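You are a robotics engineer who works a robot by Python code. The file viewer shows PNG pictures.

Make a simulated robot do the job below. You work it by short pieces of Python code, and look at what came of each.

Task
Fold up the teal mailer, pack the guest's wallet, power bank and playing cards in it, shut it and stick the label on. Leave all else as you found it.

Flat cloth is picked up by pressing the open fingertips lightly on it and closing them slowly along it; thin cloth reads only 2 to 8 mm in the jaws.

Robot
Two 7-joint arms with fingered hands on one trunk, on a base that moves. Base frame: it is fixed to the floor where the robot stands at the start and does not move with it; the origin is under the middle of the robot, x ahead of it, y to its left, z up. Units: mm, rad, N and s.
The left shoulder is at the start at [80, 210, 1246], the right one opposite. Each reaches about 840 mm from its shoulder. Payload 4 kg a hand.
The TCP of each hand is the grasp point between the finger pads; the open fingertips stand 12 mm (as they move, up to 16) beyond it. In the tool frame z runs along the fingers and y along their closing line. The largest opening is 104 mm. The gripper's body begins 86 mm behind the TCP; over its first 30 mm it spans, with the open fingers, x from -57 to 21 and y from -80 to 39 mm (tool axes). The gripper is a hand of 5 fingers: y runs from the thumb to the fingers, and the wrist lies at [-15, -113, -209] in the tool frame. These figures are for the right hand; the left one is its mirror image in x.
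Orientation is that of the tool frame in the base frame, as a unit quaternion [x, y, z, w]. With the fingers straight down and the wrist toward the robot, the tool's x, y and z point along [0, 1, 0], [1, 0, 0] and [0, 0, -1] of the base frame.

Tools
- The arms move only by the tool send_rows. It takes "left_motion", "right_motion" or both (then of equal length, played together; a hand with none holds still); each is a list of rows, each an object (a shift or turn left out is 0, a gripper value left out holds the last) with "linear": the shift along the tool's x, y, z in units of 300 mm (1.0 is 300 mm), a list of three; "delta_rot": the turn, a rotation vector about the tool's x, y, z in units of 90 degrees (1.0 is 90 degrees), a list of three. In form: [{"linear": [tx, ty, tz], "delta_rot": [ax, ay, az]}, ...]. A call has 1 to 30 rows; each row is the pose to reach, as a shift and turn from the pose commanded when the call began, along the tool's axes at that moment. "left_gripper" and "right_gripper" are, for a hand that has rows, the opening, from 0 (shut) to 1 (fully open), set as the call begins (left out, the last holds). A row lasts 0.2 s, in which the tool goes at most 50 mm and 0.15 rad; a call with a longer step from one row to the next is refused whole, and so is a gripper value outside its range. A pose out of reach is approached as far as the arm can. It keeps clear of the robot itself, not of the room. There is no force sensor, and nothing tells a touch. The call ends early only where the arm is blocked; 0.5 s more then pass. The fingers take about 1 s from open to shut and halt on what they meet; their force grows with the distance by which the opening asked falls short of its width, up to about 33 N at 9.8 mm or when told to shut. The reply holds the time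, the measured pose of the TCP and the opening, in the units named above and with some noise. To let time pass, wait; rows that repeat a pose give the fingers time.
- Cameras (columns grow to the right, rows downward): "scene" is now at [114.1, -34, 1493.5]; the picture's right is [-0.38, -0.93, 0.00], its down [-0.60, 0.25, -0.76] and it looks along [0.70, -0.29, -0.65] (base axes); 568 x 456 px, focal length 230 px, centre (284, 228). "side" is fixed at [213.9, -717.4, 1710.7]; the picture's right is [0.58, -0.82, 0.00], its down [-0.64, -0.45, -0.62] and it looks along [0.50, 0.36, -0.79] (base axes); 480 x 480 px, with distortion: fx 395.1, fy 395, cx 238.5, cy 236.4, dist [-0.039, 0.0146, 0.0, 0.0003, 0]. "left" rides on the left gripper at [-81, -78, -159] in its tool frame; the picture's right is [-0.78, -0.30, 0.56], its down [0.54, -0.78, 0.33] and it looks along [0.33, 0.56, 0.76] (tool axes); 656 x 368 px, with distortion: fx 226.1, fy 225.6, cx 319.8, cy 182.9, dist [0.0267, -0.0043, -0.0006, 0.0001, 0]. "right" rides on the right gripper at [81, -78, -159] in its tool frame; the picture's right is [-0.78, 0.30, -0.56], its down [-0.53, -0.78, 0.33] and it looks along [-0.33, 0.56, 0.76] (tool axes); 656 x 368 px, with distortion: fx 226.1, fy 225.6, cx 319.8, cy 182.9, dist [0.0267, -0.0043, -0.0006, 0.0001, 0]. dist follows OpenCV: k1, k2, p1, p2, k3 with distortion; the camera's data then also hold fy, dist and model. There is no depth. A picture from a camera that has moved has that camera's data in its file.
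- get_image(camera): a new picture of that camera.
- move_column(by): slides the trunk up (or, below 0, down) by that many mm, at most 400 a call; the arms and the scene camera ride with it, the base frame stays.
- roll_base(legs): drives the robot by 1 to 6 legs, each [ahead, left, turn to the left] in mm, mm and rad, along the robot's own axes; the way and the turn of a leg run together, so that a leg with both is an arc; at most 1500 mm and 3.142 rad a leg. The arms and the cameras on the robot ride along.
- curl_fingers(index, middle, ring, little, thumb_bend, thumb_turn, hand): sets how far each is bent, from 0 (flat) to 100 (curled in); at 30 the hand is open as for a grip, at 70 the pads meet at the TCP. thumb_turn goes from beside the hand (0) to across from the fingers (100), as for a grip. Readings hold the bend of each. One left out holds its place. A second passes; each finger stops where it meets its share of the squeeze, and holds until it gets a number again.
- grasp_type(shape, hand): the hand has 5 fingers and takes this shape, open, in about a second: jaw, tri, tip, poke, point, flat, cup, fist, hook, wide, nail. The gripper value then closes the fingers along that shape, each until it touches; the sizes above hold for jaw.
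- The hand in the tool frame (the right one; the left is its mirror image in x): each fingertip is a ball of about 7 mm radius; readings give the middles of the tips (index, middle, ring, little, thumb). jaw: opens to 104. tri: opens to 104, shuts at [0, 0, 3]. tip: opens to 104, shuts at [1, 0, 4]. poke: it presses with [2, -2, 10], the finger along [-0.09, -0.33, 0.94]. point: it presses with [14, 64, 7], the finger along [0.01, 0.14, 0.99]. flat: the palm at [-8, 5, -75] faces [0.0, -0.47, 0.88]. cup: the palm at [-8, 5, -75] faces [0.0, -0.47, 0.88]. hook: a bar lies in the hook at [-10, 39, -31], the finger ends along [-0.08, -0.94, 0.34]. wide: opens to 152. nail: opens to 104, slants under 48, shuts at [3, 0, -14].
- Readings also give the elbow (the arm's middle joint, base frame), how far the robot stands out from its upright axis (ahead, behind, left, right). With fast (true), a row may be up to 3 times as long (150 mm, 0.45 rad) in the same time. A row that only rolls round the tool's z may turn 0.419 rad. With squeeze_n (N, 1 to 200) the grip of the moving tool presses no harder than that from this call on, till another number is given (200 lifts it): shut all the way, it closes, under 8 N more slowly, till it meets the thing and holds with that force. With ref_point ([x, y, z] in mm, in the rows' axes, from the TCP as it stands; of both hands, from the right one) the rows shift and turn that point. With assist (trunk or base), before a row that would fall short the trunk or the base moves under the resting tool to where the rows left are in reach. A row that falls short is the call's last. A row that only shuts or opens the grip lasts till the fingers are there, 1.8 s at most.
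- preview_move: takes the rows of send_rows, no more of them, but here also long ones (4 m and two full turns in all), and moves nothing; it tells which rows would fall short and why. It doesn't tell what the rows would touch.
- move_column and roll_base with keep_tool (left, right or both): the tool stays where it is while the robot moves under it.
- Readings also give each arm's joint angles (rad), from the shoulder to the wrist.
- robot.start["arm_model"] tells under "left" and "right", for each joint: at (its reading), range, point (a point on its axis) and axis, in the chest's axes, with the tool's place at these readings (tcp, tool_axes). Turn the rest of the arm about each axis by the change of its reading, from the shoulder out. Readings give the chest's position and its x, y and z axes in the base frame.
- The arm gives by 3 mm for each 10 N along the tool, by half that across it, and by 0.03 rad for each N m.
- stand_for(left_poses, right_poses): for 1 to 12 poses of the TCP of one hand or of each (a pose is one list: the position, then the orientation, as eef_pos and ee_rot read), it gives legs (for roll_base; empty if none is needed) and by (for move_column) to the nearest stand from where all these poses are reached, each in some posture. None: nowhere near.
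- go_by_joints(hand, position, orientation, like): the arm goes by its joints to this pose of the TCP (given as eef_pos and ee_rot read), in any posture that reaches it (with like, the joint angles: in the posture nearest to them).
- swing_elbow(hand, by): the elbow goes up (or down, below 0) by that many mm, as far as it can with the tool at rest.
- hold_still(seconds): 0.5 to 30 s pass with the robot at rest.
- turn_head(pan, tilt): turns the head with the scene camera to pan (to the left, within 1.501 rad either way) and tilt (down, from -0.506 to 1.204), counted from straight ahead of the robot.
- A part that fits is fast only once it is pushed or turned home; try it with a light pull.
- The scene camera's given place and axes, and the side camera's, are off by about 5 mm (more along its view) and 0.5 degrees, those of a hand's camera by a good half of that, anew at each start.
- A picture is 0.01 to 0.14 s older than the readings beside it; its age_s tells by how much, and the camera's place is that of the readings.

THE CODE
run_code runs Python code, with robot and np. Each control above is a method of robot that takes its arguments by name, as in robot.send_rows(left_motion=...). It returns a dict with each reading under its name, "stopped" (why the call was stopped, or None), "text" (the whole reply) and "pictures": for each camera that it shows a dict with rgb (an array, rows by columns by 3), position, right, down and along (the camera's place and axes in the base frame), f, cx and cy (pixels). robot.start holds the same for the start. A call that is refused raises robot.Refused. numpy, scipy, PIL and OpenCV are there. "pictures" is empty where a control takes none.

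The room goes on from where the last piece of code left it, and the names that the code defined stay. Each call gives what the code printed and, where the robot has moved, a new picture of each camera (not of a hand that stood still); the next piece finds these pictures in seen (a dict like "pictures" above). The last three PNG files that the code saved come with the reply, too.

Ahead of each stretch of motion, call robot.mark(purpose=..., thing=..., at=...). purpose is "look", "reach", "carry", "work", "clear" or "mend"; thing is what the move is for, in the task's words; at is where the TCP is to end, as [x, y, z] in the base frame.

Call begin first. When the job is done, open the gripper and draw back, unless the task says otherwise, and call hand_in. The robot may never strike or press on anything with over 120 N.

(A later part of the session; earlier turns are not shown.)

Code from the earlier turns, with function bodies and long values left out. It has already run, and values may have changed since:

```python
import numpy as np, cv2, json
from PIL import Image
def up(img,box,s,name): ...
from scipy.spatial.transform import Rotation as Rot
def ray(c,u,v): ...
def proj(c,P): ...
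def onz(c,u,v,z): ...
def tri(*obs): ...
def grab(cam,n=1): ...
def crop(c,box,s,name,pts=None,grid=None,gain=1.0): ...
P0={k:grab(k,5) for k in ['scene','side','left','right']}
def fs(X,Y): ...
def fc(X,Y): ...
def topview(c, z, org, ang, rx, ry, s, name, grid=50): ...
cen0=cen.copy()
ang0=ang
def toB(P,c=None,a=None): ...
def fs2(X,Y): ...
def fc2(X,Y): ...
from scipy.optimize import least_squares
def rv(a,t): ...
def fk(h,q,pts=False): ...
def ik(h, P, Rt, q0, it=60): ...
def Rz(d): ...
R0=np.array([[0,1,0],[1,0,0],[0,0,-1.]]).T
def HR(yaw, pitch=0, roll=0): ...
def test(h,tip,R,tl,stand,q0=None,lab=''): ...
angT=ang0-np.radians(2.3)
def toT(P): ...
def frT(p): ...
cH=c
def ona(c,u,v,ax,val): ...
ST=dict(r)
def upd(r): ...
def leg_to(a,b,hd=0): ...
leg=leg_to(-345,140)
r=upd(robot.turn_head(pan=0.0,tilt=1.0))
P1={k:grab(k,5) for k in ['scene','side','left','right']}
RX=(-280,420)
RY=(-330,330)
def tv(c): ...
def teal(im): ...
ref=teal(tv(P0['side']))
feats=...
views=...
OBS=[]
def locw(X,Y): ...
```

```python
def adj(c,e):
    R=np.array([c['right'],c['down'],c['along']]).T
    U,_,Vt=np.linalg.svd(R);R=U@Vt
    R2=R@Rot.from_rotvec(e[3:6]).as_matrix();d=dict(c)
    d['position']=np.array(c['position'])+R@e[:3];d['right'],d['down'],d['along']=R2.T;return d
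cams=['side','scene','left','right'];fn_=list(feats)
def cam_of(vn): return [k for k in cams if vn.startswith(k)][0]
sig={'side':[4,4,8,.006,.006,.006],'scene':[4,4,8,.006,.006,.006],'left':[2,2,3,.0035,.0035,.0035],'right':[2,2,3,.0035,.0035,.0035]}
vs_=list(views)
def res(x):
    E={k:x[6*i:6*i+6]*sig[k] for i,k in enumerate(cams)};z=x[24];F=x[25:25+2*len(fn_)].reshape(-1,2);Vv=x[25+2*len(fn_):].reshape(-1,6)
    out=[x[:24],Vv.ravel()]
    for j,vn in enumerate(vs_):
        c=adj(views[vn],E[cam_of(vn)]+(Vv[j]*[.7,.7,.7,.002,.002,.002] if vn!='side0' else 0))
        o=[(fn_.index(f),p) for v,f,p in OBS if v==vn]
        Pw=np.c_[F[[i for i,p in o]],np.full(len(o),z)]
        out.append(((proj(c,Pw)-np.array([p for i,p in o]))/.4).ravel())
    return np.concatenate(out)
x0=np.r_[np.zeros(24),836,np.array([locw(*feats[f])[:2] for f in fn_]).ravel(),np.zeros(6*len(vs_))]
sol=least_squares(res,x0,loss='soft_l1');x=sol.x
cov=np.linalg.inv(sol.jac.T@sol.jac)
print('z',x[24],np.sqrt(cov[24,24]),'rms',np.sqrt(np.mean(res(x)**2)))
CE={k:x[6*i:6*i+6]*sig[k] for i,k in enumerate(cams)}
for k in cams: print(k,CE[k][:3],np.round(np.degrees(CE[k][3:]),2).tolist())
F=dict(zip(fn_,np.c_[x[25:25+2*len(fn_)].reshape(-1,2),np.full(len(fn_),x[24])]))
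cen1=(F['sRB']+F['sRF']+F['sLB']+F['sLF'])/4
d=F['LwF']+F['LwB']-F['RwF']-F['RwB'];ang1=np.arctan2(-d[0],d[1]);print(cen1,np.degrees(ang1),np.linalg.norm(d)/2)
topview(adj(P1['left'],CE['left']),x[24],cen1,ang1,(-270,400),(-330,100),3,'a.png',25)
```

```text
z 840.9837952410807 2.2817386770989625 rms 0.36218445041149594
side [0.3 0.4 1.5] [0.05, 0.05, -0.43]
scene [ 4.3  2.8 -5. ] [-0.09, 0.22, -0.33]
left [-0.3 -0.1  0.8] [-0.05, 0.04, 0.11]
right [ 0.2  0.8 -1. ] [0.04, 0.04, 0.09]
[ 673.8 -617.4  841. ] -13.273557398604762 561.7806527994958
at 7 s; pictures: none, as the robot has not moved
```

View /workdir/runs/start0/a.png

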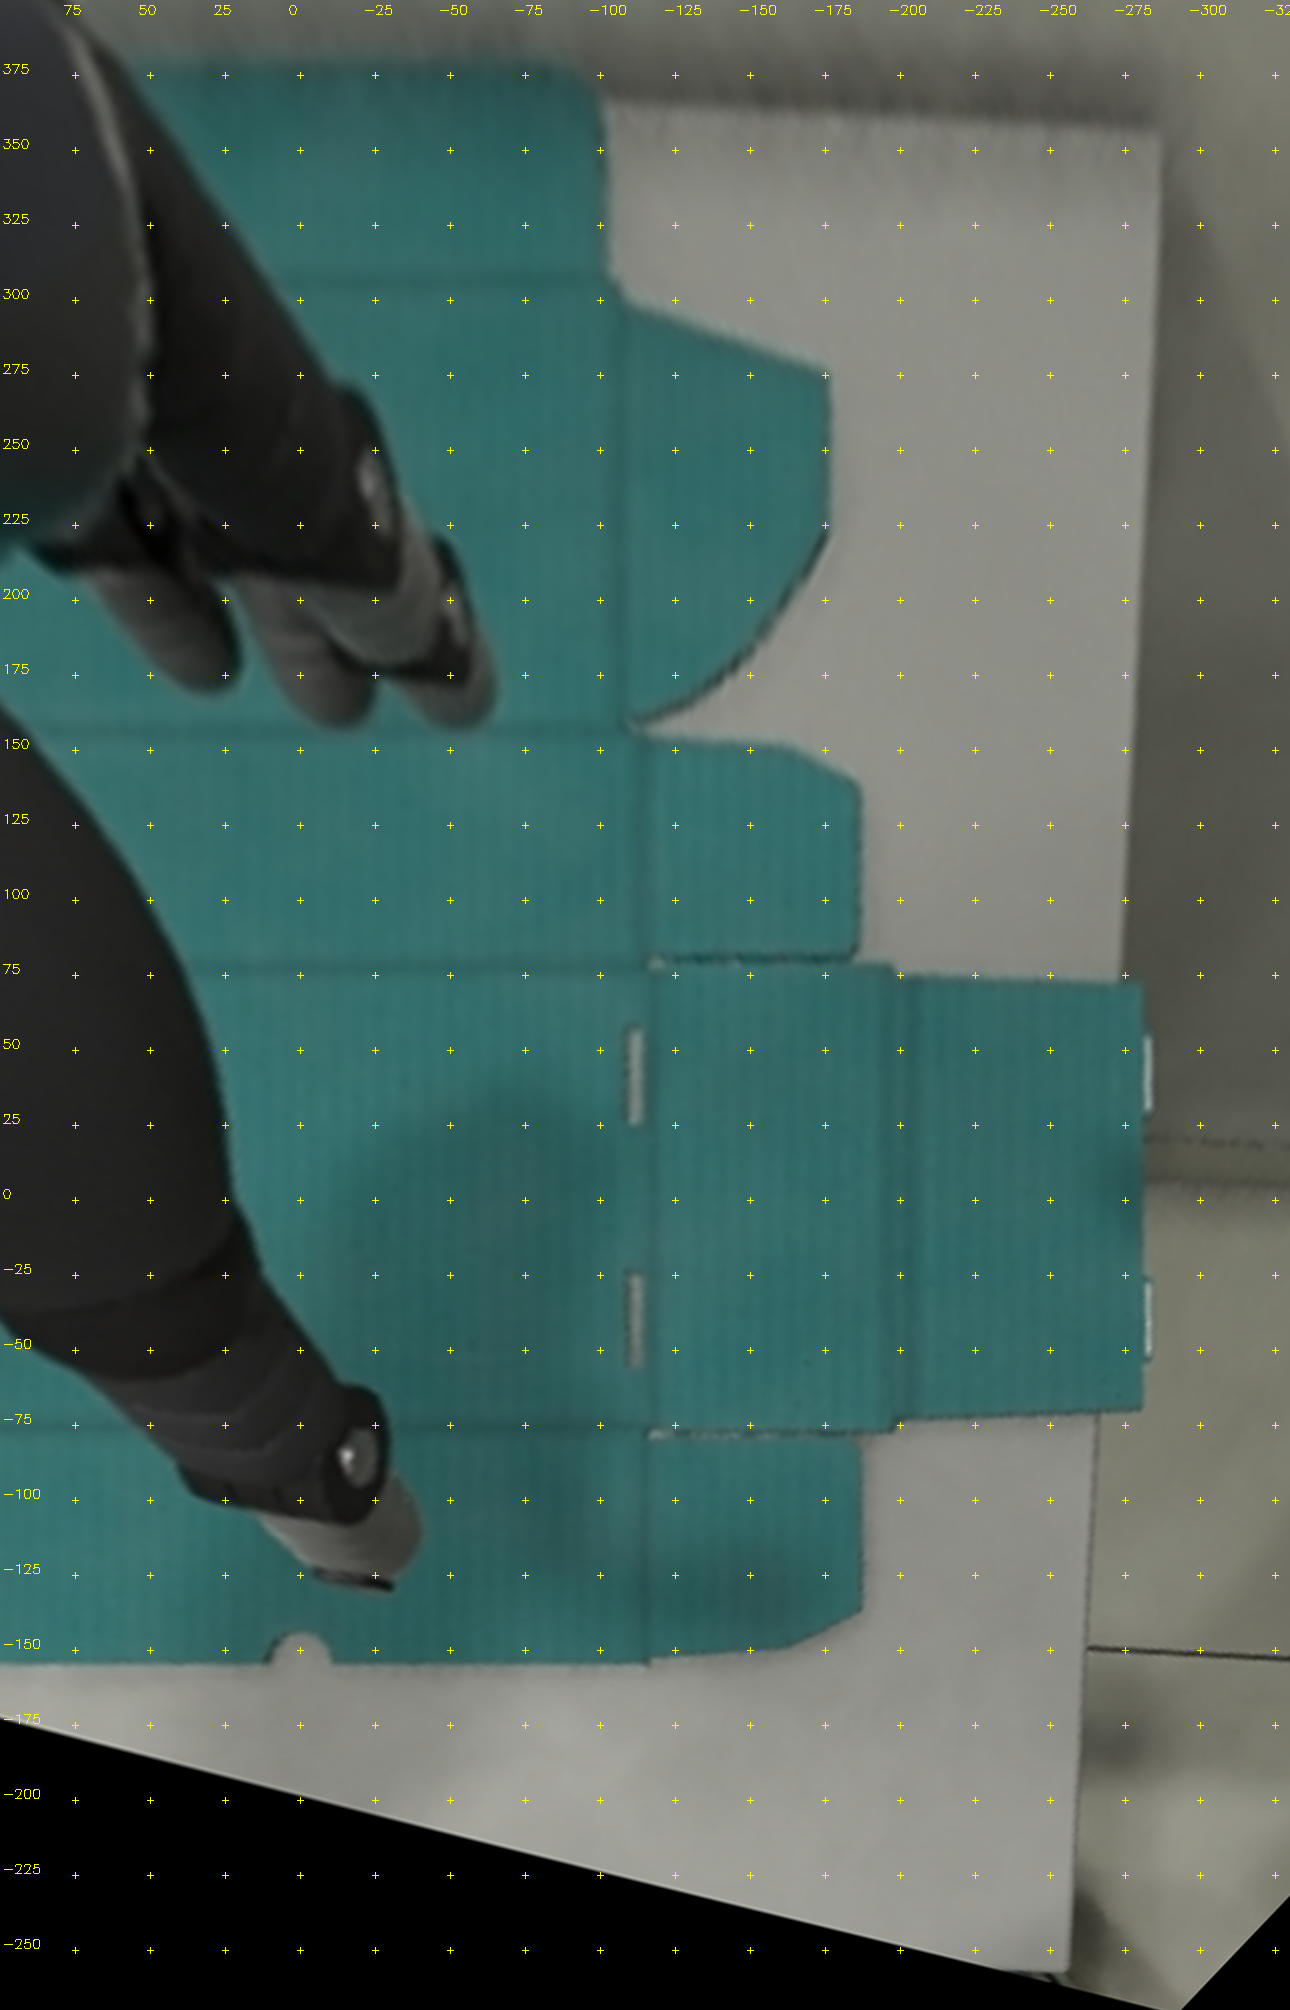

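```python
from scipy.spatial.transform import Slerp
from scipy.interpolate import PchipInterpolator
ZT=841.0
angT=ang1-np.radians(2.85); orgT=cen1+Rz(np.degrees(ang1))@np.array([-257,-256.5,0]); orgT[2]=ZT
RT=Rz(np.degrees(angT))
class Fr:
    def __init__(s,a,b,phi,z=0): s.a,s.b,s.phi,s.z=a,b,phi,z; s.R=RT@Rz(phi); s.o=orgT+RT@np.array([a,b,z])
    def w(s,p): return s.o+np.array(p,float)@s.R.T
    def l(s,P): return (np.array(P,float)-s.o)@s.R
    def pose(s,p,yaw,pitch=0,roll=0,tl=(0,0,0)):
        R=s.R@HR(yaw,pitch,roll); return (s.w(p)-R@np.array(tl,float),R)
    def __repr__(s): return 'Fr(%.1f,%.1f,%.1f)'%(s.a,s.b,s.phi)
T=Fr(0,0,0); B=Fr(*T.l(cen1)[:2],2.85); print(B,T.l(np.r_[ST['robot x, y, heading'][:2],0]))
def meas(h): return np.array(ST[h+'_eef_pos'],float),Rot.from_quat(ST[h+'_ee_rot']).as_matrix()
CMD={h:meas(h) for h in('left','right')}
def sync(*hs):
    for h in hs or('left','right'): CMD[h]=meas(h)
def dang(A,Bm): return np.linalg.norm(Rot.from_matrix(A.T@Bm).as_rotvec())
def path(h,wps,v=40,w=.125,n=None,start=None,ease=True):
    W=[start or CMD[h]]+list(wps)
    c=np.array([max(np.linalg.norm(W[i+1][0]-W[i][0])/v,dang(W[i][1],W[i+1][1])/w,1e-3) for i in range(len(W)-1)])
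    s=np.r_[0,np.cumsum(c)];Pp=np.array([x[0] for x in W])
    fp=PchipInterpolator(s,Pp) if len(W)>2 else (lambda t:Pp[0]+np.outer(t/s[-1],Pp[1]-Pp[0]))
    fr=Slerp(s,Rot.from_matrix([x[1] for x in W]))
    N=n or int(np.ceil(s[-1]+(1 if ease and s[-1]>2 else 0)))
    while True:
        wt=np.ones(N)
        if ease and N>3: wt[0]=.55;wt[-1]=.45
        t=np.clip(np.cumsum(wt)/wt.sum()*s[-1],0,s[-1]);out=list(zip(fp(t),fr(t).as_matrix()))
        L=[W[0]]+out
        if all(np.linalg.norm(L[i+1][0]-L[i][0])<49 and dang(L[i][1],L[i+1][1])<.147 for i in range(N)): return out
        N+=1
def rows(h,ps,start=None):
    P0_,R0_=start or CMD[h]
    return [{'linear':(R0_.T@(P-P0_)/300).tolist(),'delta_rot':(Rot.from_matrix(R0_.T@R).as_rotvec()/(np.pi/2)).tolist()} for P,R in ps]
def send(left=None,right=None,lg=None,rg=None,**kw):
    D={h:list(p) for h,p in(('left',left),('right',right)) if p is not None}
    N=max(len(p) for p in D.values())
    for h in D: D[h]+= [D[h][-1]]*(N-len(D[h]))
    k=0;nc=int(np.ceil(N/30));step=int(np.ceil(N/nc))
    while k<N:
        a=dict(kw)
        for h in D: a[h+'_motion']=rows(h,D[h][k:k+step])
        if k==0:
            if lg is not None:a['left_gripper']=lg
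            if rg is not None:a['right_gripper']=rg
        r=upd(robot.send_rows(**a))
        for h in D: CMD[h]=D[h][min(k+step,N)-1]
        if r['stopped'] or 'short' in r['text']:
            print('!!',r['stopped']);print(r['text']);return r
        k+=step
    return r
def ypr(R):
    M=R@R0.T; y,p,r_=Rot.from_matrix(M).as_euler('ZXY',degrees=True); return np.array([y,-r_,p])
def tips(h,Fm):
    P,R=meas(h); return Fm.l(P+np.array(ST[h+'_fingertips'])@R.T)
def rep(Fm,*hs):
    for h in hs or('left','right'):
        P,R=meas(h);print(h,'tcp',Fm.l(P),'ypr',ypr(Fm.R.T@R),'dev',(P-CMD[h][0])@Fm.R,'%.3f'%dang(R,CMD[h][1]),'w',ST[h+'_width'],ST[h+'_bend'],'\n   tips',tips(h,Fm).round(1).tolist(),'\n   q',ST[h+'_joint angles'],'elbow',T.l(ST[h+'_elbow']))
def sim(h,ps,q=None,Fm=None,every=3,dz=0):
    C=np.array(ST['chest position'])+[0,0,dz];A=np.array(ST['chest axes']).T
    q=np.array(ST[h+'_joint angles']) if q is None else q
    for i,(P,R) in enumerate(ps):
        q,e,er,J=ik(h,A.T@(P-C),A.T@R,q,80);W=(Fm or T).l(J@A.T+C)
        if i%every==0 or i==len(ps)-1 or e>3: print(i,'err %.0f %.2f'%(e,er),np.round(q,2).tolist(),'el',W[3].round(),'wr',W[5].round())
    return q
def pv(h,ps):
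    idx=np.unique(np.linspace(0,len(ps)-1,min(len(ps),30)).round().astype(int))
    print(robot.preview_move(**{h+'_motion':rows(h,[ps[i] for i in idx])})['text'])
def G(cam,n=3): return adj(grab(cam,n),CE[cam])
B1=Fr(118,120,-20)
PT=np.array([14,63,0.])
hold1=lambda Fm,z:Fm.pose((-48,22,z),-25,1.3)
pL=path('left',[hold1(B,60),hold1(B,11),hold1(B1,11)]);sim('left',pL);pv('left',pL)
pR=path('right',[B1.pose((135,-260,40),80,50,0,PT),B1.pose((135,-200,-14),85,62,0,PT),B1.pose((135,-100,-14),85,62,0,PT),B1.pose((90,-100,60),85,50,0,PT),B1.pose((50,-100,58),85,42,0,PT)]);sim('right',pR);pv('right',pR)
```

```text
Fr(243.9,269.0,2.9) [-335.3  132.7 -841. ]
0 err 0 0.00 [-0.5, 0.83, -0.04, 1.68, -0.29, -1.92, 0.33] el [-74. 244. 186.] wr [ 61. 159. 441.]
3 err 0 0.00 [-0.3, 0.62, 0.07, 1.8, -0.08, -1.76, 0.02] el [-107.  296.  147.] wr [ 75. 263. 383.]
6 err 0 0.00 [-0.16, 0.45, 0.14, 1.74, 0.12, -1.55, -0.26] el [-147.  323.  124.] wr [ 86. 329. 313.]
9 err 0 0.00 [-0.12, 0.31, 0.16, 1.59, 0.23, -1.28, -0.44] el [-187.  331.  111.] wr [ 91. 347. 226.]
12 err 0 0.00 [-0.14, 0.26, 0.14, 1.62, 0.32, -1.31, -0.56] el [-201.  332.  108.] wr [ 80. 337. 218.]
15 err 0 0.00 [-0.29, 0.1, 0.02, 1.8, 0.31, -1.3, -0.48] el [-248.  339.  103.] wr [ 20. 266. 218.]
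16 err 0 0.00 [-0.33, 0.07, -0.01, 1.82, 0.29, -1.29, -0.45] el [-255.  342.  103.] wr [  7. 251. 218.]
every row is in reach
left fingertips at the last pose, as now bent (base frame): [[508.0, -732.0, 851.0], [523.0, -724.0, 850.0], [539.0, -717.0, 854.0], [550.0, -707.0, 873.0], [457.0, -626.0, 849.0]]
0 err 0 0.00 [0.16, 0.16, 0.42, 2.41, 0.37, -1.96, -0.38] el [-224.  -74.  104.] wr [-106. -168.  364.]
3 err 0 0.00 [0.37, 0.19, 0.61, 2.03, 0.83, -1.85, -0.87] el [-211.  -81.  106.] wr [ -95. -284.  295.]
6 err 0 0.00 [0.47, 0.31, 0.64, 1.56, 1.02, -1.87, -1.31] el [-179. -101.  113.] wr [ -59. -362.  203.]
9 err 0 0.00 [0.6, 0.51, 0.59, 0.95, 1.03, -1.94, -1.78] el [-137. -142.  134.] wr [   1. -407.   99.]
12 err 18 0.05 [0.78, 0.79, 0.51, 0.06, 0.91, -1.82, -2.32] el [-103. -211.  180.] wr [  52. -389.   -6.]
13 err 33 0.09 [0.71, 0.74, 0.56, 0.06, 0.93, -1.8, -2.36] el [-102. -191.  170.] wr [  57. -352.  -29.]
14 err 31 0.08 [0.62, 0.72, 0.61, 0.06, 0.94, -1.76, -2.37] el [ -94. -174.  168.] wr [  75. -319.  -35.]
15 err 27 0.07 [0.51, 0.71, 0.66, 0.06, 0.97, -1.7, -2.38] el [ -86. -155.  166.] wr [  94. -281.  -39.]
16 err 21 0.06 [0.46, 0.71, 0.69, 0.06, 0.97, -1.67, -2.38] el [ -83. -146.  166.] wr [ 102. -263.  -41.]
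18 err 0 0.00 [0.09, 0.46, 0.79, 0.89, 1.11, -1.81, -1.92] el [-131.  -74.  129.] wr [  85. -267.   50.]
20 err 0 0.00 [-0.07, 0.27, 0.8, 1.26, 1.15, -1.78, -1.73] el [-189.  -58.  110.] wr [  42. -249.   95.]
right hand would fall short: row 13, 14, 15, 16, 17 (row 13: joint 4 at its end (1 is at the shoulder); short by 31.0 mm and 0.07 rad; another posture of the arm reaches the last pose; with assist the robot looks for a place from which the rows are in reach)
right fingertips at the last pose, as now bent (base frame): [[497.0, -841.0, 894.0], [511.0, -851.0, 894.0], [522.0, -864.0, 897.0], [524.0, -884.0, 909.0], [444.0, -911.0, 816.0]]
at 7 s; pictures: scene, side
```

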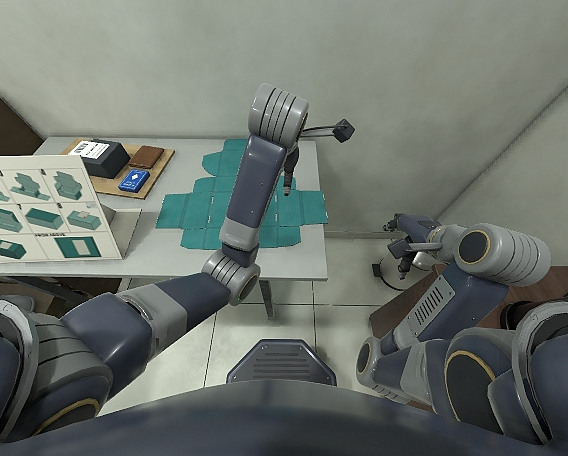

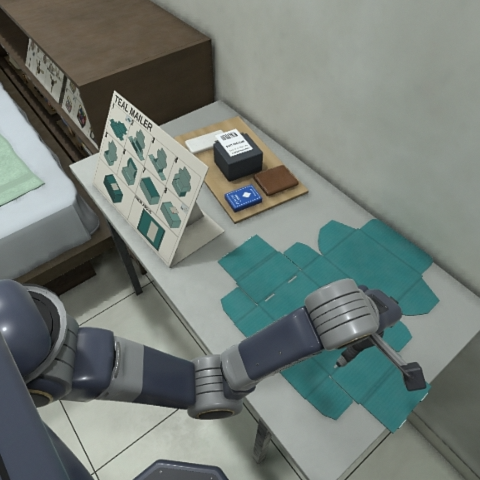

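```python
robot.mark(purpose='reach',thing='teal mailer',at=hold1(B,9)[0].tolist())
r=upd(robot.grasp_type(shape='point',hand='right'));print(ST['right_bend'],ST['right_fingertips'])
sync()
pL=path('left',[hold1(B,55),hold1(B,18)])+path('left',[hold1(B,9.5)],v=5,start=hold1(B,18))
r=send(left=pL);rep(B,'left');print(ST['left_fingertips'])
```

```text
[26.0, 98.0, 96.0, 95.0, 99.0, 59.0] [[13.5, 61.8, 1.3], [-9.3, -6.5, -55.1], [-26.6, -10.3, -57.7], [-37.8, -10.6, -59.6], [17.6, 34.0, -28.2]]
left tcp [-46.8  24.   11.8] ypr [-25.    1.4   0.1] dev [1.2 2.  2.3] 0.003 w 103.7 [30.0, 30.0, 30.0, 30.0, 30.0, 97.0] 
   tips [[3.2, -5.9, 10.3], [10.6, 8.7, 8.8], [19.7, 24.4, 13.9], [23.0, 39.3, 32.6], [-100.7, 49.0, 7.9]] 
   q [-0.113, 0.293, 0.152, 1.576, 0.236, -1.253, -0.443] elbow [-191.5  330.4  110.9]
[[-5.9, 57.9, 2.9], [10.4, 58.4, 4.5], [28.5, 60.1, -0.6], [43.5, 57.3, -19.3], [-0.1, -59.5, 2.4]]
at 11 s; pictures: scene, right, left, side
```

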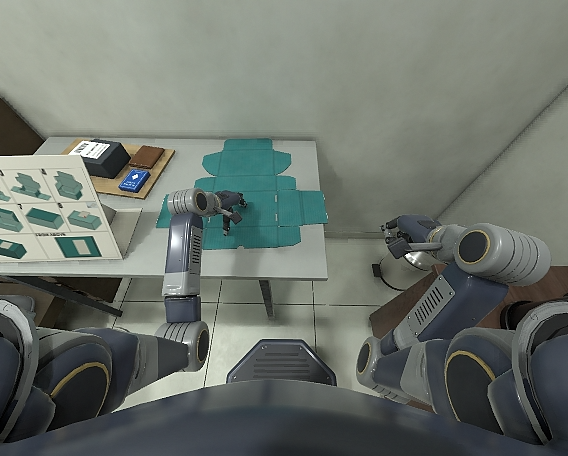

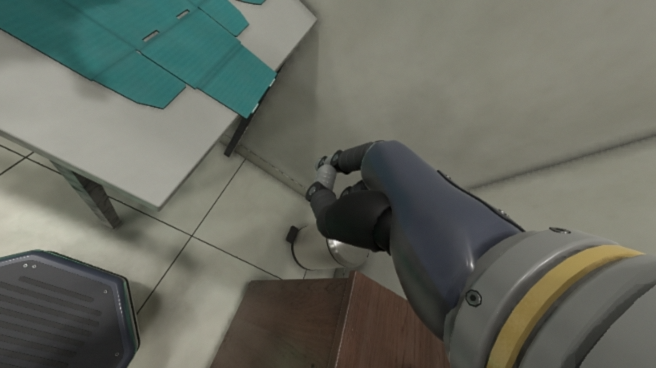

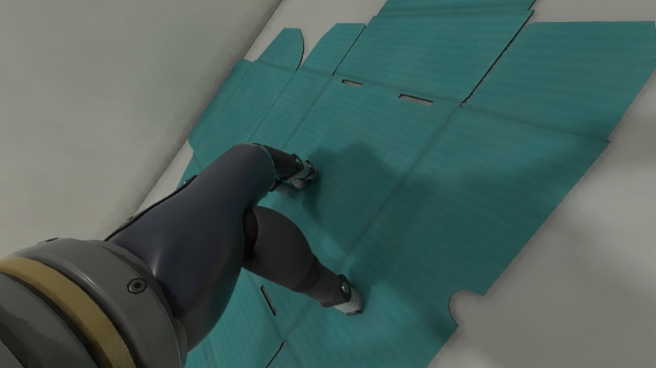

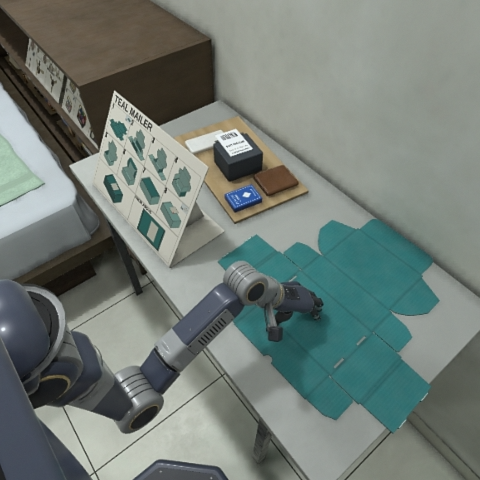

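```python
def mix(A,Bb,t): return Fr(A.a+(Bb.a-A.a)*t,A.b+(Bb.b-A.b)*t,A.phi+(Bb.phi-A.phi)*t)
L0=G('left')
robot.mark(purpose='carry',thing='teal mailer',at=hold1(B1,8)[0].tolist())
Bm=mix(B,B1,.3)
r=send(left=[hold1(B,8)]+path('left',[hold1(Bm,8)],v=18,w=.04,start=hold1(B,8)));rep(Bm,'left')
def tvF(c,Fm,rx,ry,s,name,grid=50,z=0): return topview(c,ZT+z,Fm.o,angT+np.radians(Fm.phi),rx,ry,s,name,grid)
tvF(G('left'),Bm,(-200,200),(-300,150),2.4,'a.png')
```

```text
left tcp [-45.3  23.5  12.1] ypr [-25.1   1.9   0.1] dev [2.7 1.5 4.1] 0.011 w 104.1 [30.0, 29.0, 30.0, 30.0, 30.0, 97.0] 
   tips [[4.7, -6.4, 11.1], [13.9, 8.4, 10.7], [21.2, 23.9, 14.7], [24.4, 38.9, 33.4], [-99.6, 48.6, 9.8]] 
   q [-0.166, 0.208, 0.108, 1.676, 0.274, -1.267, -0.461] elbow [-215.8  328.6  106.2]
at 12 s; pictures: scene, left, side, a.png
```

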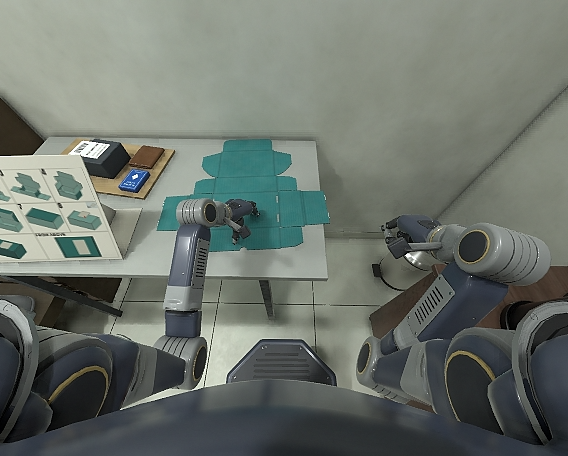

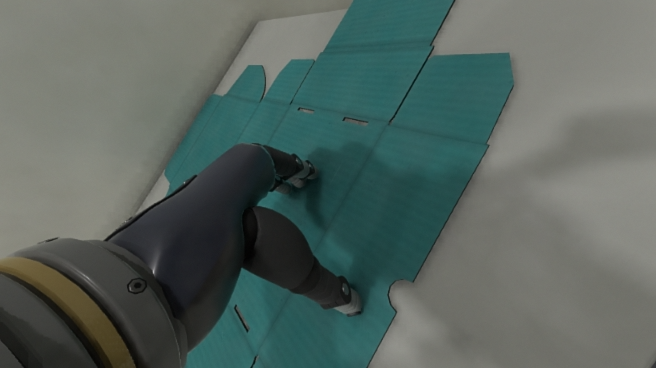

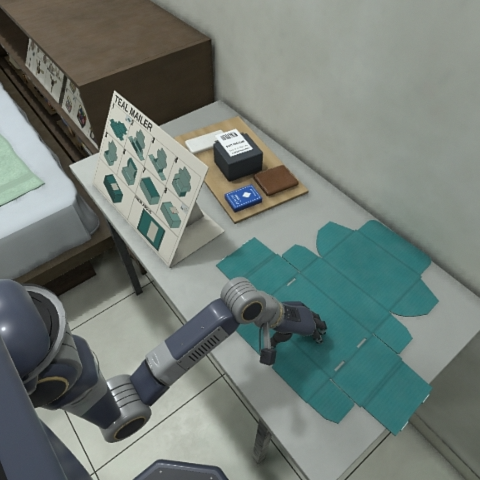

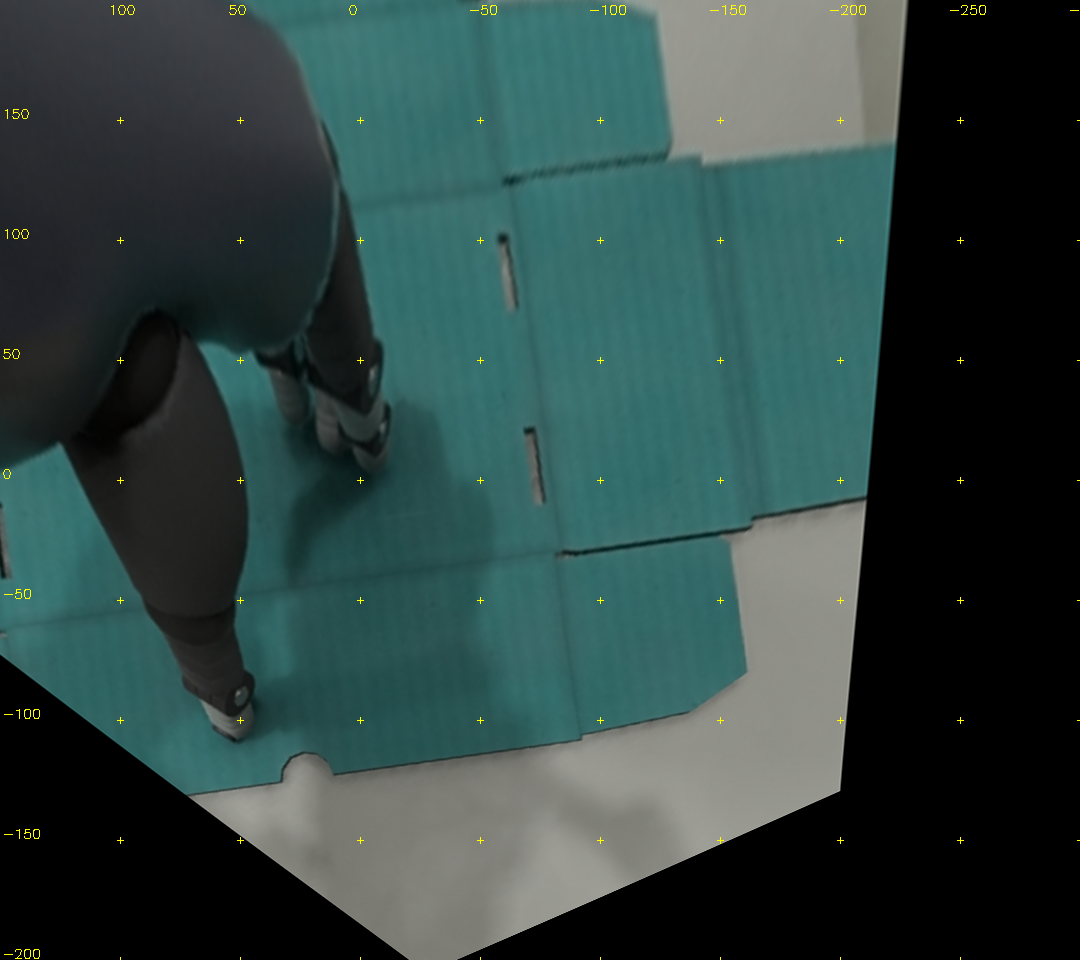

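```python
L=G('left',6)
P,R=meas('left');tp=P+np.array(ST['left_fingertips'])@R.T
crop(L,(270,130,340,210),12,'a.png',pts=np.r_[tp,np.c_[tp[:,:2],np.full(5,ZT)]],gain=1.8)
crop(L,(310,260,390,330),12,'b.png',pts=np.r_[tp,np.c_[tp[:,:2],np.full(5,ZT)]],gain=1.8)
Rr=G('right',6)
crop(Rr,(290,130,400,260),8,'c.png',gain=1.8)
```

```text
at 12 s; pictures: a.png, b.png, c.png
```

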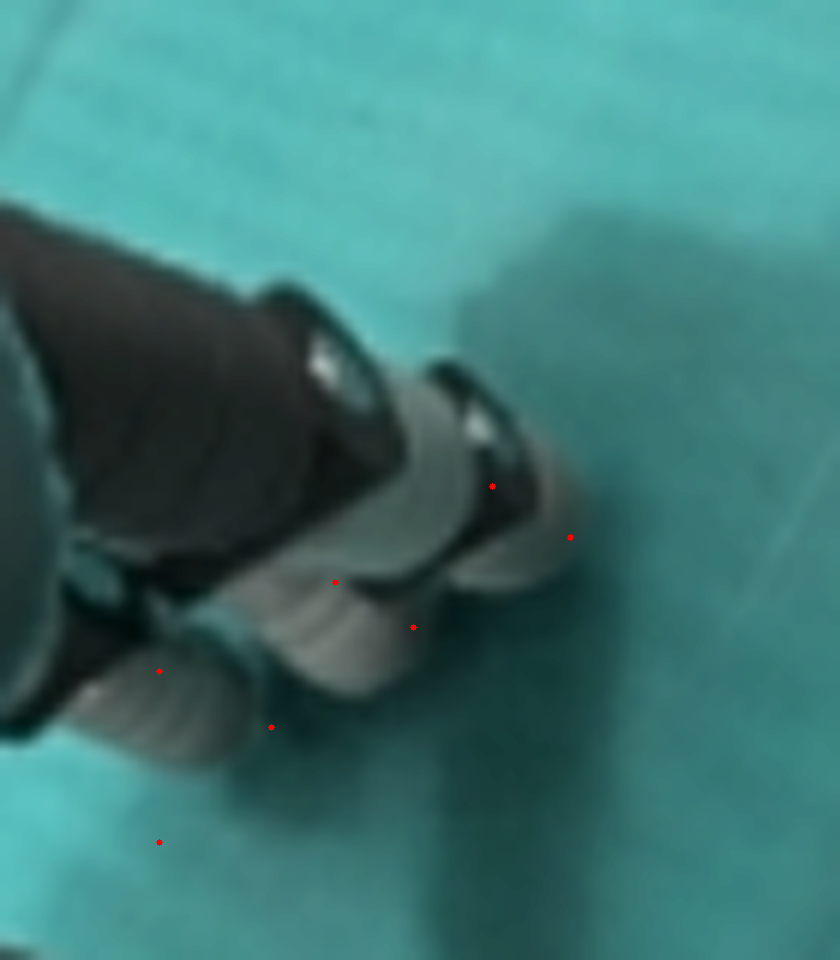

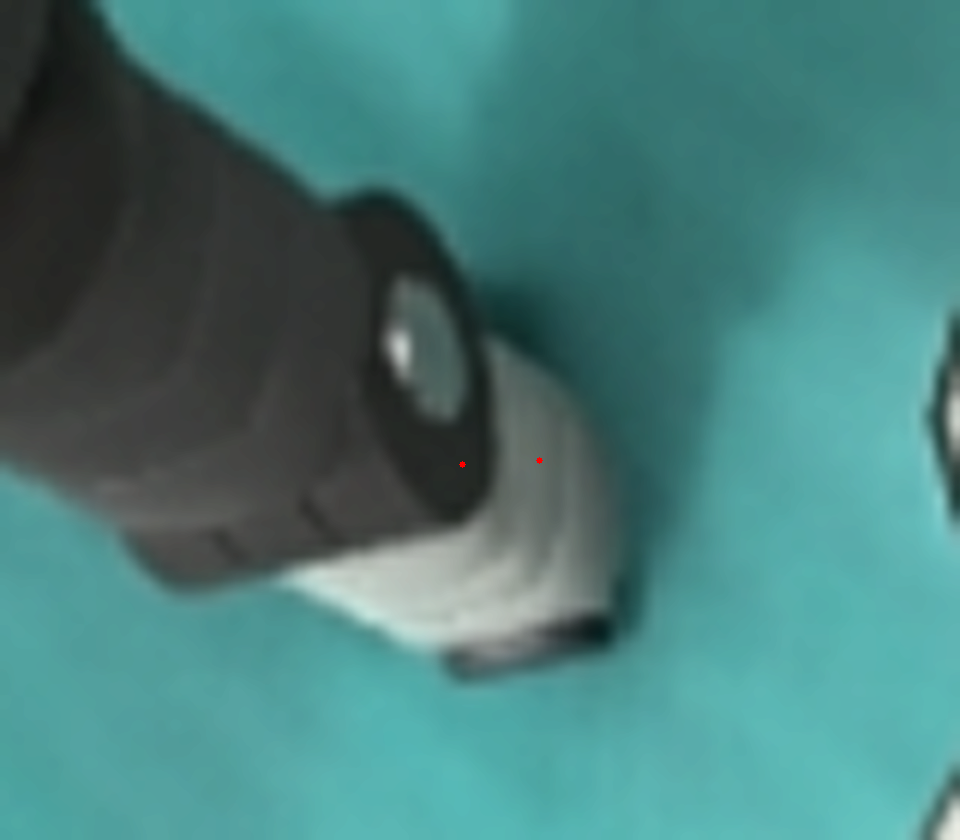

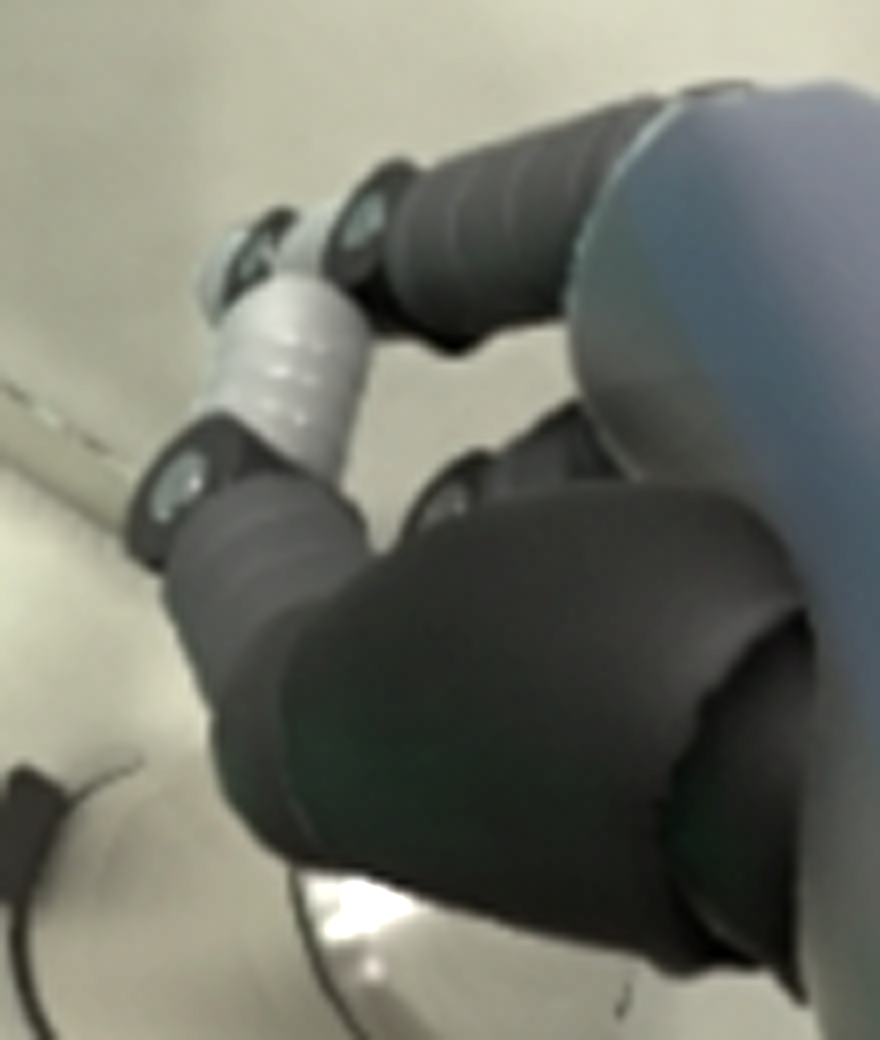

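```python
def Ht(R=np.eye(3),t=(0,0,0)):
    M=np.eye(4);M[:3,:3]=R;M[:3,3]=t;return M
def hinge(p,ax,deg):
    R=rv(ax,np.radians(deg));p=np.array(p,float);return Ht(R,p-R@p)
def model(A):
    g=lambda k:A.get(k,0);Z=-1;out={}
    def add(n,M,pts): out[n]=(np.c_[np.array(pts,float),np.zeros(len(pts)),np.ones(len(pts))]@M.T)[:,:3]
    I=np.eye(4);add('base',I,[(-76.5,-117.5),(76.5,-117.5),(76.5,117.5),(-76.5,117.5)])
    Mf=hinge((-76.5,0,Z),(0,1,0),g('F'));add('F',Mf,[(-76.5,-115),(-154.5,-115),(-154.5,-11),(-147,-8),(-144,0),(-147,8),(-154.5,11),(-154.5,115),(-76.5,115)])
    Mb=hinge((76.5,0,Z),(0,-1,0),g('B'));add('B',Mb,[(76.5,-115),(156.5,-115),(156.5,115),(76.5,115)])
    Ml=Mb@hinge((156.5,0,Z),(0,-1,0),g('lid'));add('lid',Ml,[(156.5,-107),(306,-107),(306,107),(156.5,107)])
    Mt=Ml@hinge((306,0,Z),(0,-1,0),g('tuck'));add('tuck',Mt,[(306,-102),(365,-102),(375,-97),(379,-87),(379,87),(375,97),(365,102),(306,102)])
    for n,s in(('R',-1),('L',1)):
        ax=(s,0,0)
        add('eF'+n,Mf@hinge((0,115*s,Z),ax,g('eF'+n)),[(-79.5,115*s),(-79.5,186*s),(-137,186*s),(-149.5,161*s),(-152.5,115*s)])
        add('eB'+n,Mb@hinge((0,115*s,Z),ax,g('eB'+n)),[(80,115*s),(80,186*s),(138,186*s),(150.5,161*s),(153.5,115*s)])
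        add('f'+n,Ml@hinge((0,107*s,Z),ax,g('f'+n)),[(160,107*s),(162,120*s),(170,135*s),(187,153*s),(222,176*s),(275,176*s),(299,107*s)])
        Mo=hinge((0,117.5*s,Z),ax,g('o'+n));add('o'+n,Mo,[(-78,117.5*s),(-78,197*s),(78,197*s),(78,117.5*s)])
        Ms=Mo@hinge((0,197*s,Z),ax,g('s'+n));add('s'+n,Ms,[(-73,197*s),(-73,203.5*s),(73,203.5*s),(73,197*s)])
        Mi=Ms@hinge((0,203.5*s,Z),ax,g('i'+n));add('i'+n,Mi,[(-73,203.5*s),(-71,281*s),(-54,281*s),(-53,284*s),(-28,284*s),(-27,281*s),(27,281*s),(28,284*s),(53,284*s),(54,281*s),(71,281*s),(73,203.5*s)])
        for k in(1,-1): add('slot%s%d'%(n,k),I,[(25*k,108.5*s),(57*k,108.5*s),(57*k,114*s),(25*k,114*s)])
    return out
def over(c,Fm,A,name,box=None,s=2,gain=1.3,only=None,pts=None,grid=20,ret=False):
    H_,W_=c['rgb'].shape[:2];x0,y0,x1,y1=box or(0,0,W_,H_)
    im=cv2.resize(c['rgb'][y0:y1,x0:x1],None,fx=s,fy=s,interpolation=cv2.INTER_CUBIC)
    im=np.ascontiguousarray(np.clip(im.astype(float)*gain,0,255).astype(np.uint8))
    if A is not None:
      for n,Pl in model(A).items():
        if only and n not in only: continue
        for i in range(len(Pl)):
            a,b=Fm.w(Pl[i]),Fm.w(Pl[(i+1)%len(Pl)]);m=max(2,int(np.linalg.norm(a-b)/4));S_=a+np.outer(np.linspace(0,1,m),b-a)
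            d=S_-c['position'];zz=d@c['along'];ok=zz>.42*np.linalg.norm(d,axis=1)
            if ok.any():
                for p in proj(c,S_[ok]): cv2.circle(im,(int((p[0]-x0+.5)*s),int((p[1]-y0+.5)*s)),1,(255,60,60),-1)
    if pts is not None:
        for p in proj(c,pts): cv2.circle(im,(int((p[0]-x0+.5)*s),int((p[1]-y0+.5)*s)),3,(255,255,0),-1)
    if grid:
        for x in range((x0//grid+1)*grid,x1,grid):
            X=int((x-x0+.5)*s); cv2.line(im,(X,0),(X,8),(255,255,0),1); cv2.putText(im,str(x),(X-12,22),0,.4,(255,255,0),1)
        for y in range((y0//grid+1)*grid,y1,grid):
            Y=int((y-y0+.5)*s); cv2.line(im,(0,Y),(8,Y),(255,255,0),1); cv2.putText(im,str(y),(10,Y+4),0,.4,(255,255,0),1)
    if ret: return im
    Image.fromarray(im).save(name,compress_level=6)
def fitbox(obs,Fm,A,free=(),pose=True,dz=False):
    # obs: (cam,(u,v),panel,index or local flat point)
    free=list(free)
    def mk(x):
        F_=Fr(Fm.a+x[0],Fm.b+x[1],Fm.phi+x[2],Fm.z+x[3]);A_=dict(A);A_.update({k:A.get(k,0)+x[4+i] for i,k in enumerate(free)});return F_,A_
    def rs(x):
        F_,A_=mk(x);M=model(A_)
        return np.r_[np.concatenate([proj(c,F_.w(M[n][i] if np.isscalar(i) else M[n][list(i)].mean(0)))[0]-uv for c,uv,n,i in obs]),x[:3]*(.003 if pose else 10),x[3]*(.05 if dz else 10),x[4:]*.003]
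    s=least_squares(rs,np.zeros(4+len(free)));F_,A_=mk(s.x)
    print(F_,'z %.1f'%F_.z,{k:round(A_[k],1) for k in free},'res',np.round(s.fun[:2*len(obs)],1).tolist());return F_,A_
ALL4=(0,1,2,3)
Bn,_=fitbox([(L,(305.5,109.5),'slotR1',ALL4),(L,(355,120.5),'slotR-1',ALL4),(L,(241.5,318),'slotL-1',ALL4),(L,(487,145),'F',1),(L,(513,84),'eFR',2)],B,{},dz=True)
over(L,Bn,{},'a.png')
robot.mark(purpose='mend',thing='teal mailer',at=list(ST['left_eef_pos']))
r=upd(robot.grasp_type(shape='wide',hand='left'));rep(B,'left');print(ST['left_fingertips'])
```

```text
Fr(240.8,267.2,2.1) z -5.5 {} res [3.3, 3.7, 2.3, 6.5, 1.7, -3.3, -1.5, 12.2, -3.3, -17.3]
left tcp [-84.3 -15.4   6.9] ypr [-31.8   1.4  -0.2] dev [ 0.7 -0.2 -1.1] 0.004 w 150.7 [15.0, 18.0, 16.0, 5.0, 0.0, 100.0] 
   tips [[-17.6, -63.5, 23.3], [-10.9, -48.0, 19.4], [-2.9, -33.5, 22.0], [2.0, -14.9, 41.1], [-156.5, 26.5, 18.5]] 
   q [-0.166, 0.204, 0.106, 1.672, 0.274, -1.269, -0.461] elbow [-215.8  329.8  103.7]
[[-5.8, 82.4, -14.4], [10.9, 79.9, -10.6], [27.4, 79.1, -13.3], [45.7, 73.9, -32.6], [-2.5, -83.1, -13.6]]
at 13 s; pictures: scene, left, side, a.png
```

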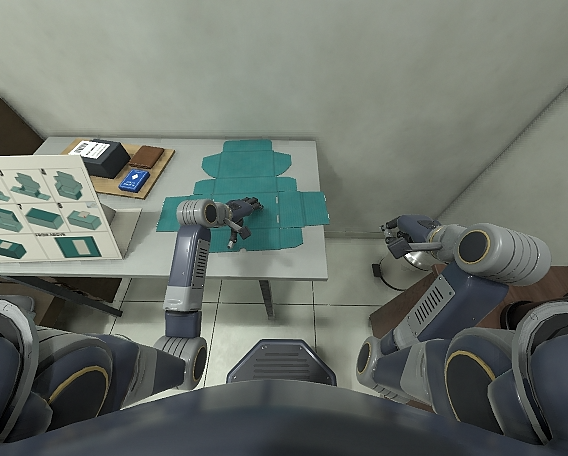

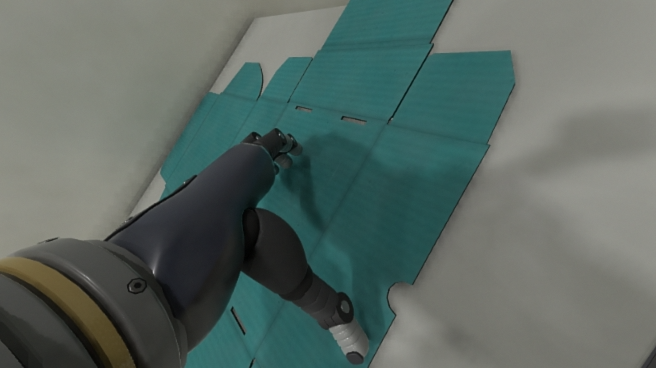

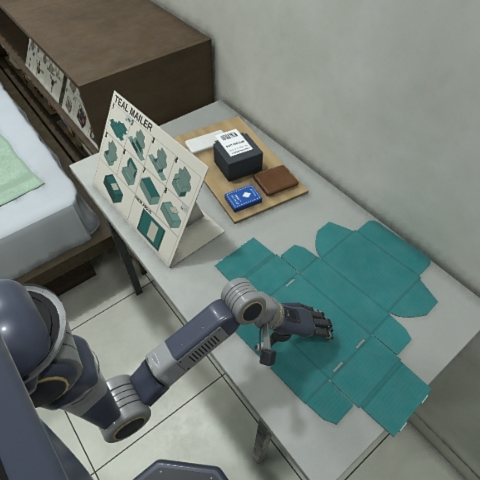

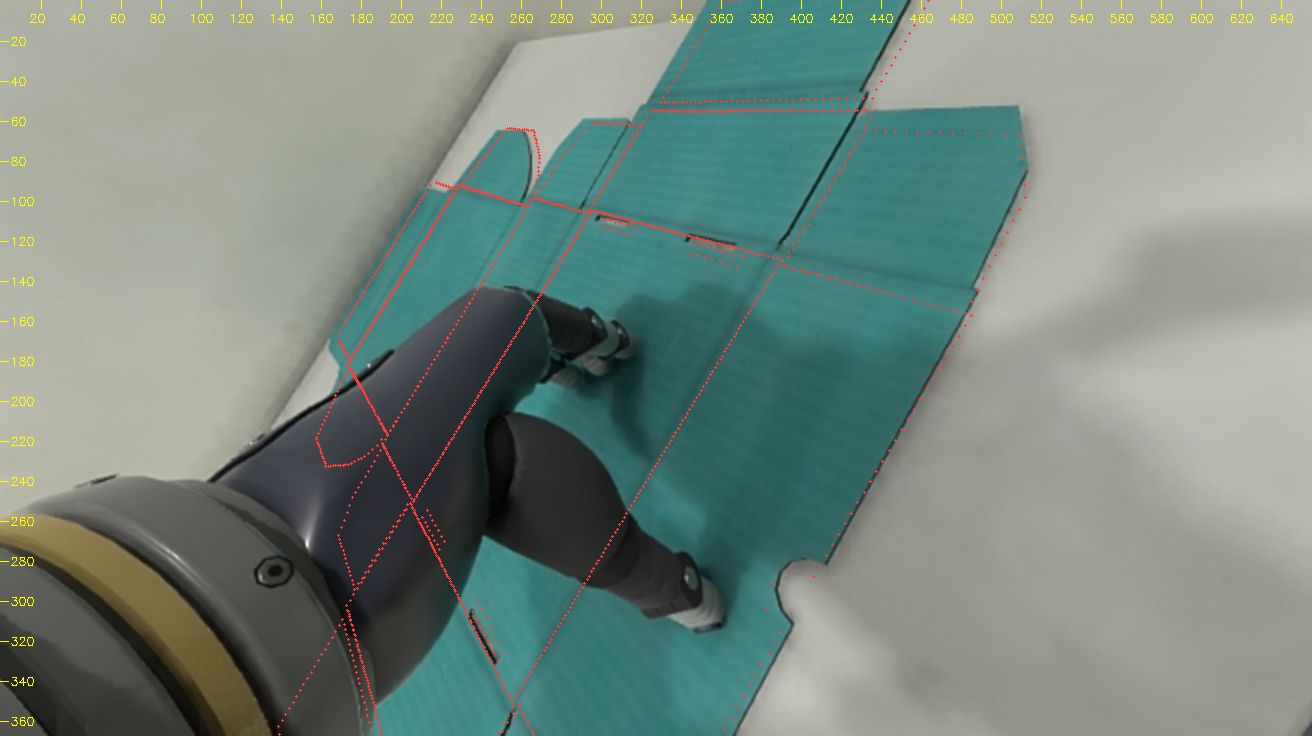

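```python
Bn,_=fitbox([(L,(305.5,109.5),'slotR1',ALL4),(L,(355,120.5),'slotR-1',ALL4),(L,(241.5,318),'slotL-1',ALL4),(L,(488,144.5),'F',1),(L,(513,84),'eFR',3),(L,(508,52),'eFR',2),(L,(412,281),'F',2),(L,(396,311),'F',6)],B,{},dz=True)
B=Fr(Bn.a,Bn.b,Bn.phi)
hold1=lambda Fm,z:Fm.pose((-52,22,z),-45,1.1)
sync('left')
robot.mark(purpose='reach',thing='teal mailer',at=hold1(B,-8)[0].tolist())
r=send(left=path('left',[hold1(B,3)])+path('left',[hold1(B,-8)],v=6,start=hold1(B,3)));rep(B,'left');print(ST['left_fingertips'])
```

```text
Fr(238.2,265.6,4.1) z 1.1 {} res [-0.4, 0.4, 0.0, 0.4, 0.4, -0.2, 0.2, -0.8, -0.1, -0.5, 0.4, 0.6, -0.1, 0.1, -0.4, 0.2]
left tcp [-53.8  23.9  -5.2] ypr [-45.3   0.9   0.2] dev [-1.8  1.9  2.8] 0.008 w 151.9 [14.0, 16.0, 13.0, 1.0, 0.0, 100.0] 
   tips [[-0.2, -38.6, 10.5], [12.4, -27.3, 9.6], [24.6, -15.9, 13.9], [30.9, 2.1, 30.6], [-113.0, 84.8, 9.2]] 
   q [-0.037, 0.325, 0.148, 1.482, 0.44, -1.349, -0.841] elbow [-179.8  334.9  114.6]
[[-5.8, 82.4, -14.4], [11.1, 83.2, -13.5], [27.8, 83.7, -17.7], [45.0, 75.6, -34.5], [0.8, -84.7, -15.7]]
at 15 s; pictures: scene, left, side
```

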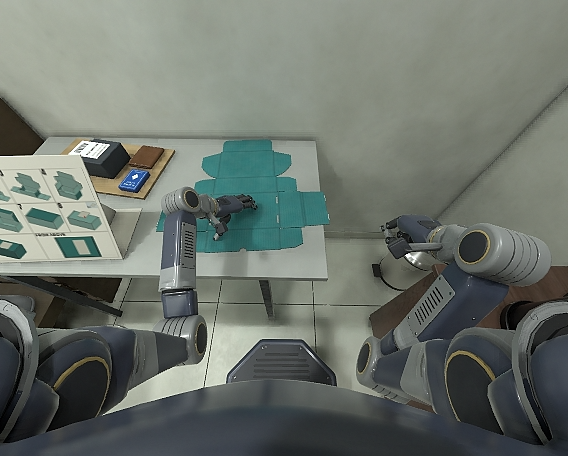

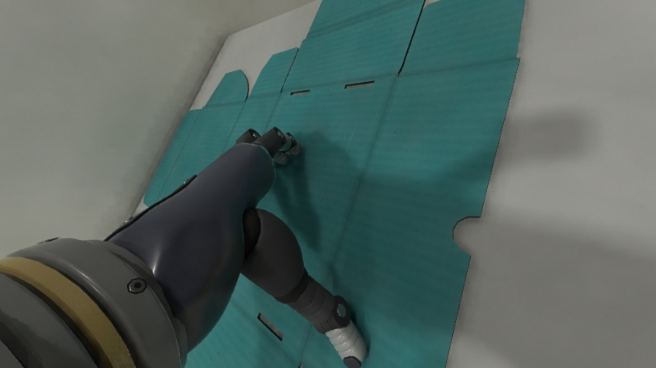

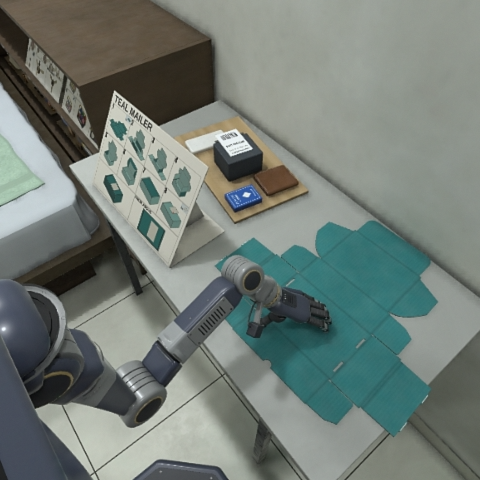

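```python
robot.mark(purpose='carry',thing='teal mailer',at=hold1(B1,-8)[0].tolist())
Bm=mix(B,B1,.25)
r=send(left=path('left',[hold1(Bm,-8)],v=18,w=.04));rep(Bm,'left')
over(G('left'),Bm,{},'a.png')
```

```text
left tcp [-51.6  25.4  -6.1] ypr [-45.    1.    0.3] dev [0.4 3.4 1.9] 0.006 w 151.9 [14.0, 16.0, 13.0, 1.0, 0.0, 100.0] 
   tips [[2.4, -36.8, 9.7], [14.6, -25.7, 8.8], [27.0, -13.9, 13.3], [33.1, 4.1, 30.0], [-111.2, 86.0, 8.1]] 
   q [-0.077, 0.262, 0.115, 1.557, 0.468, -1.372, -0.86] elbow [-201.5  336.2  106.7]
at 16 s; pictures: scene, left, side, a.png
```

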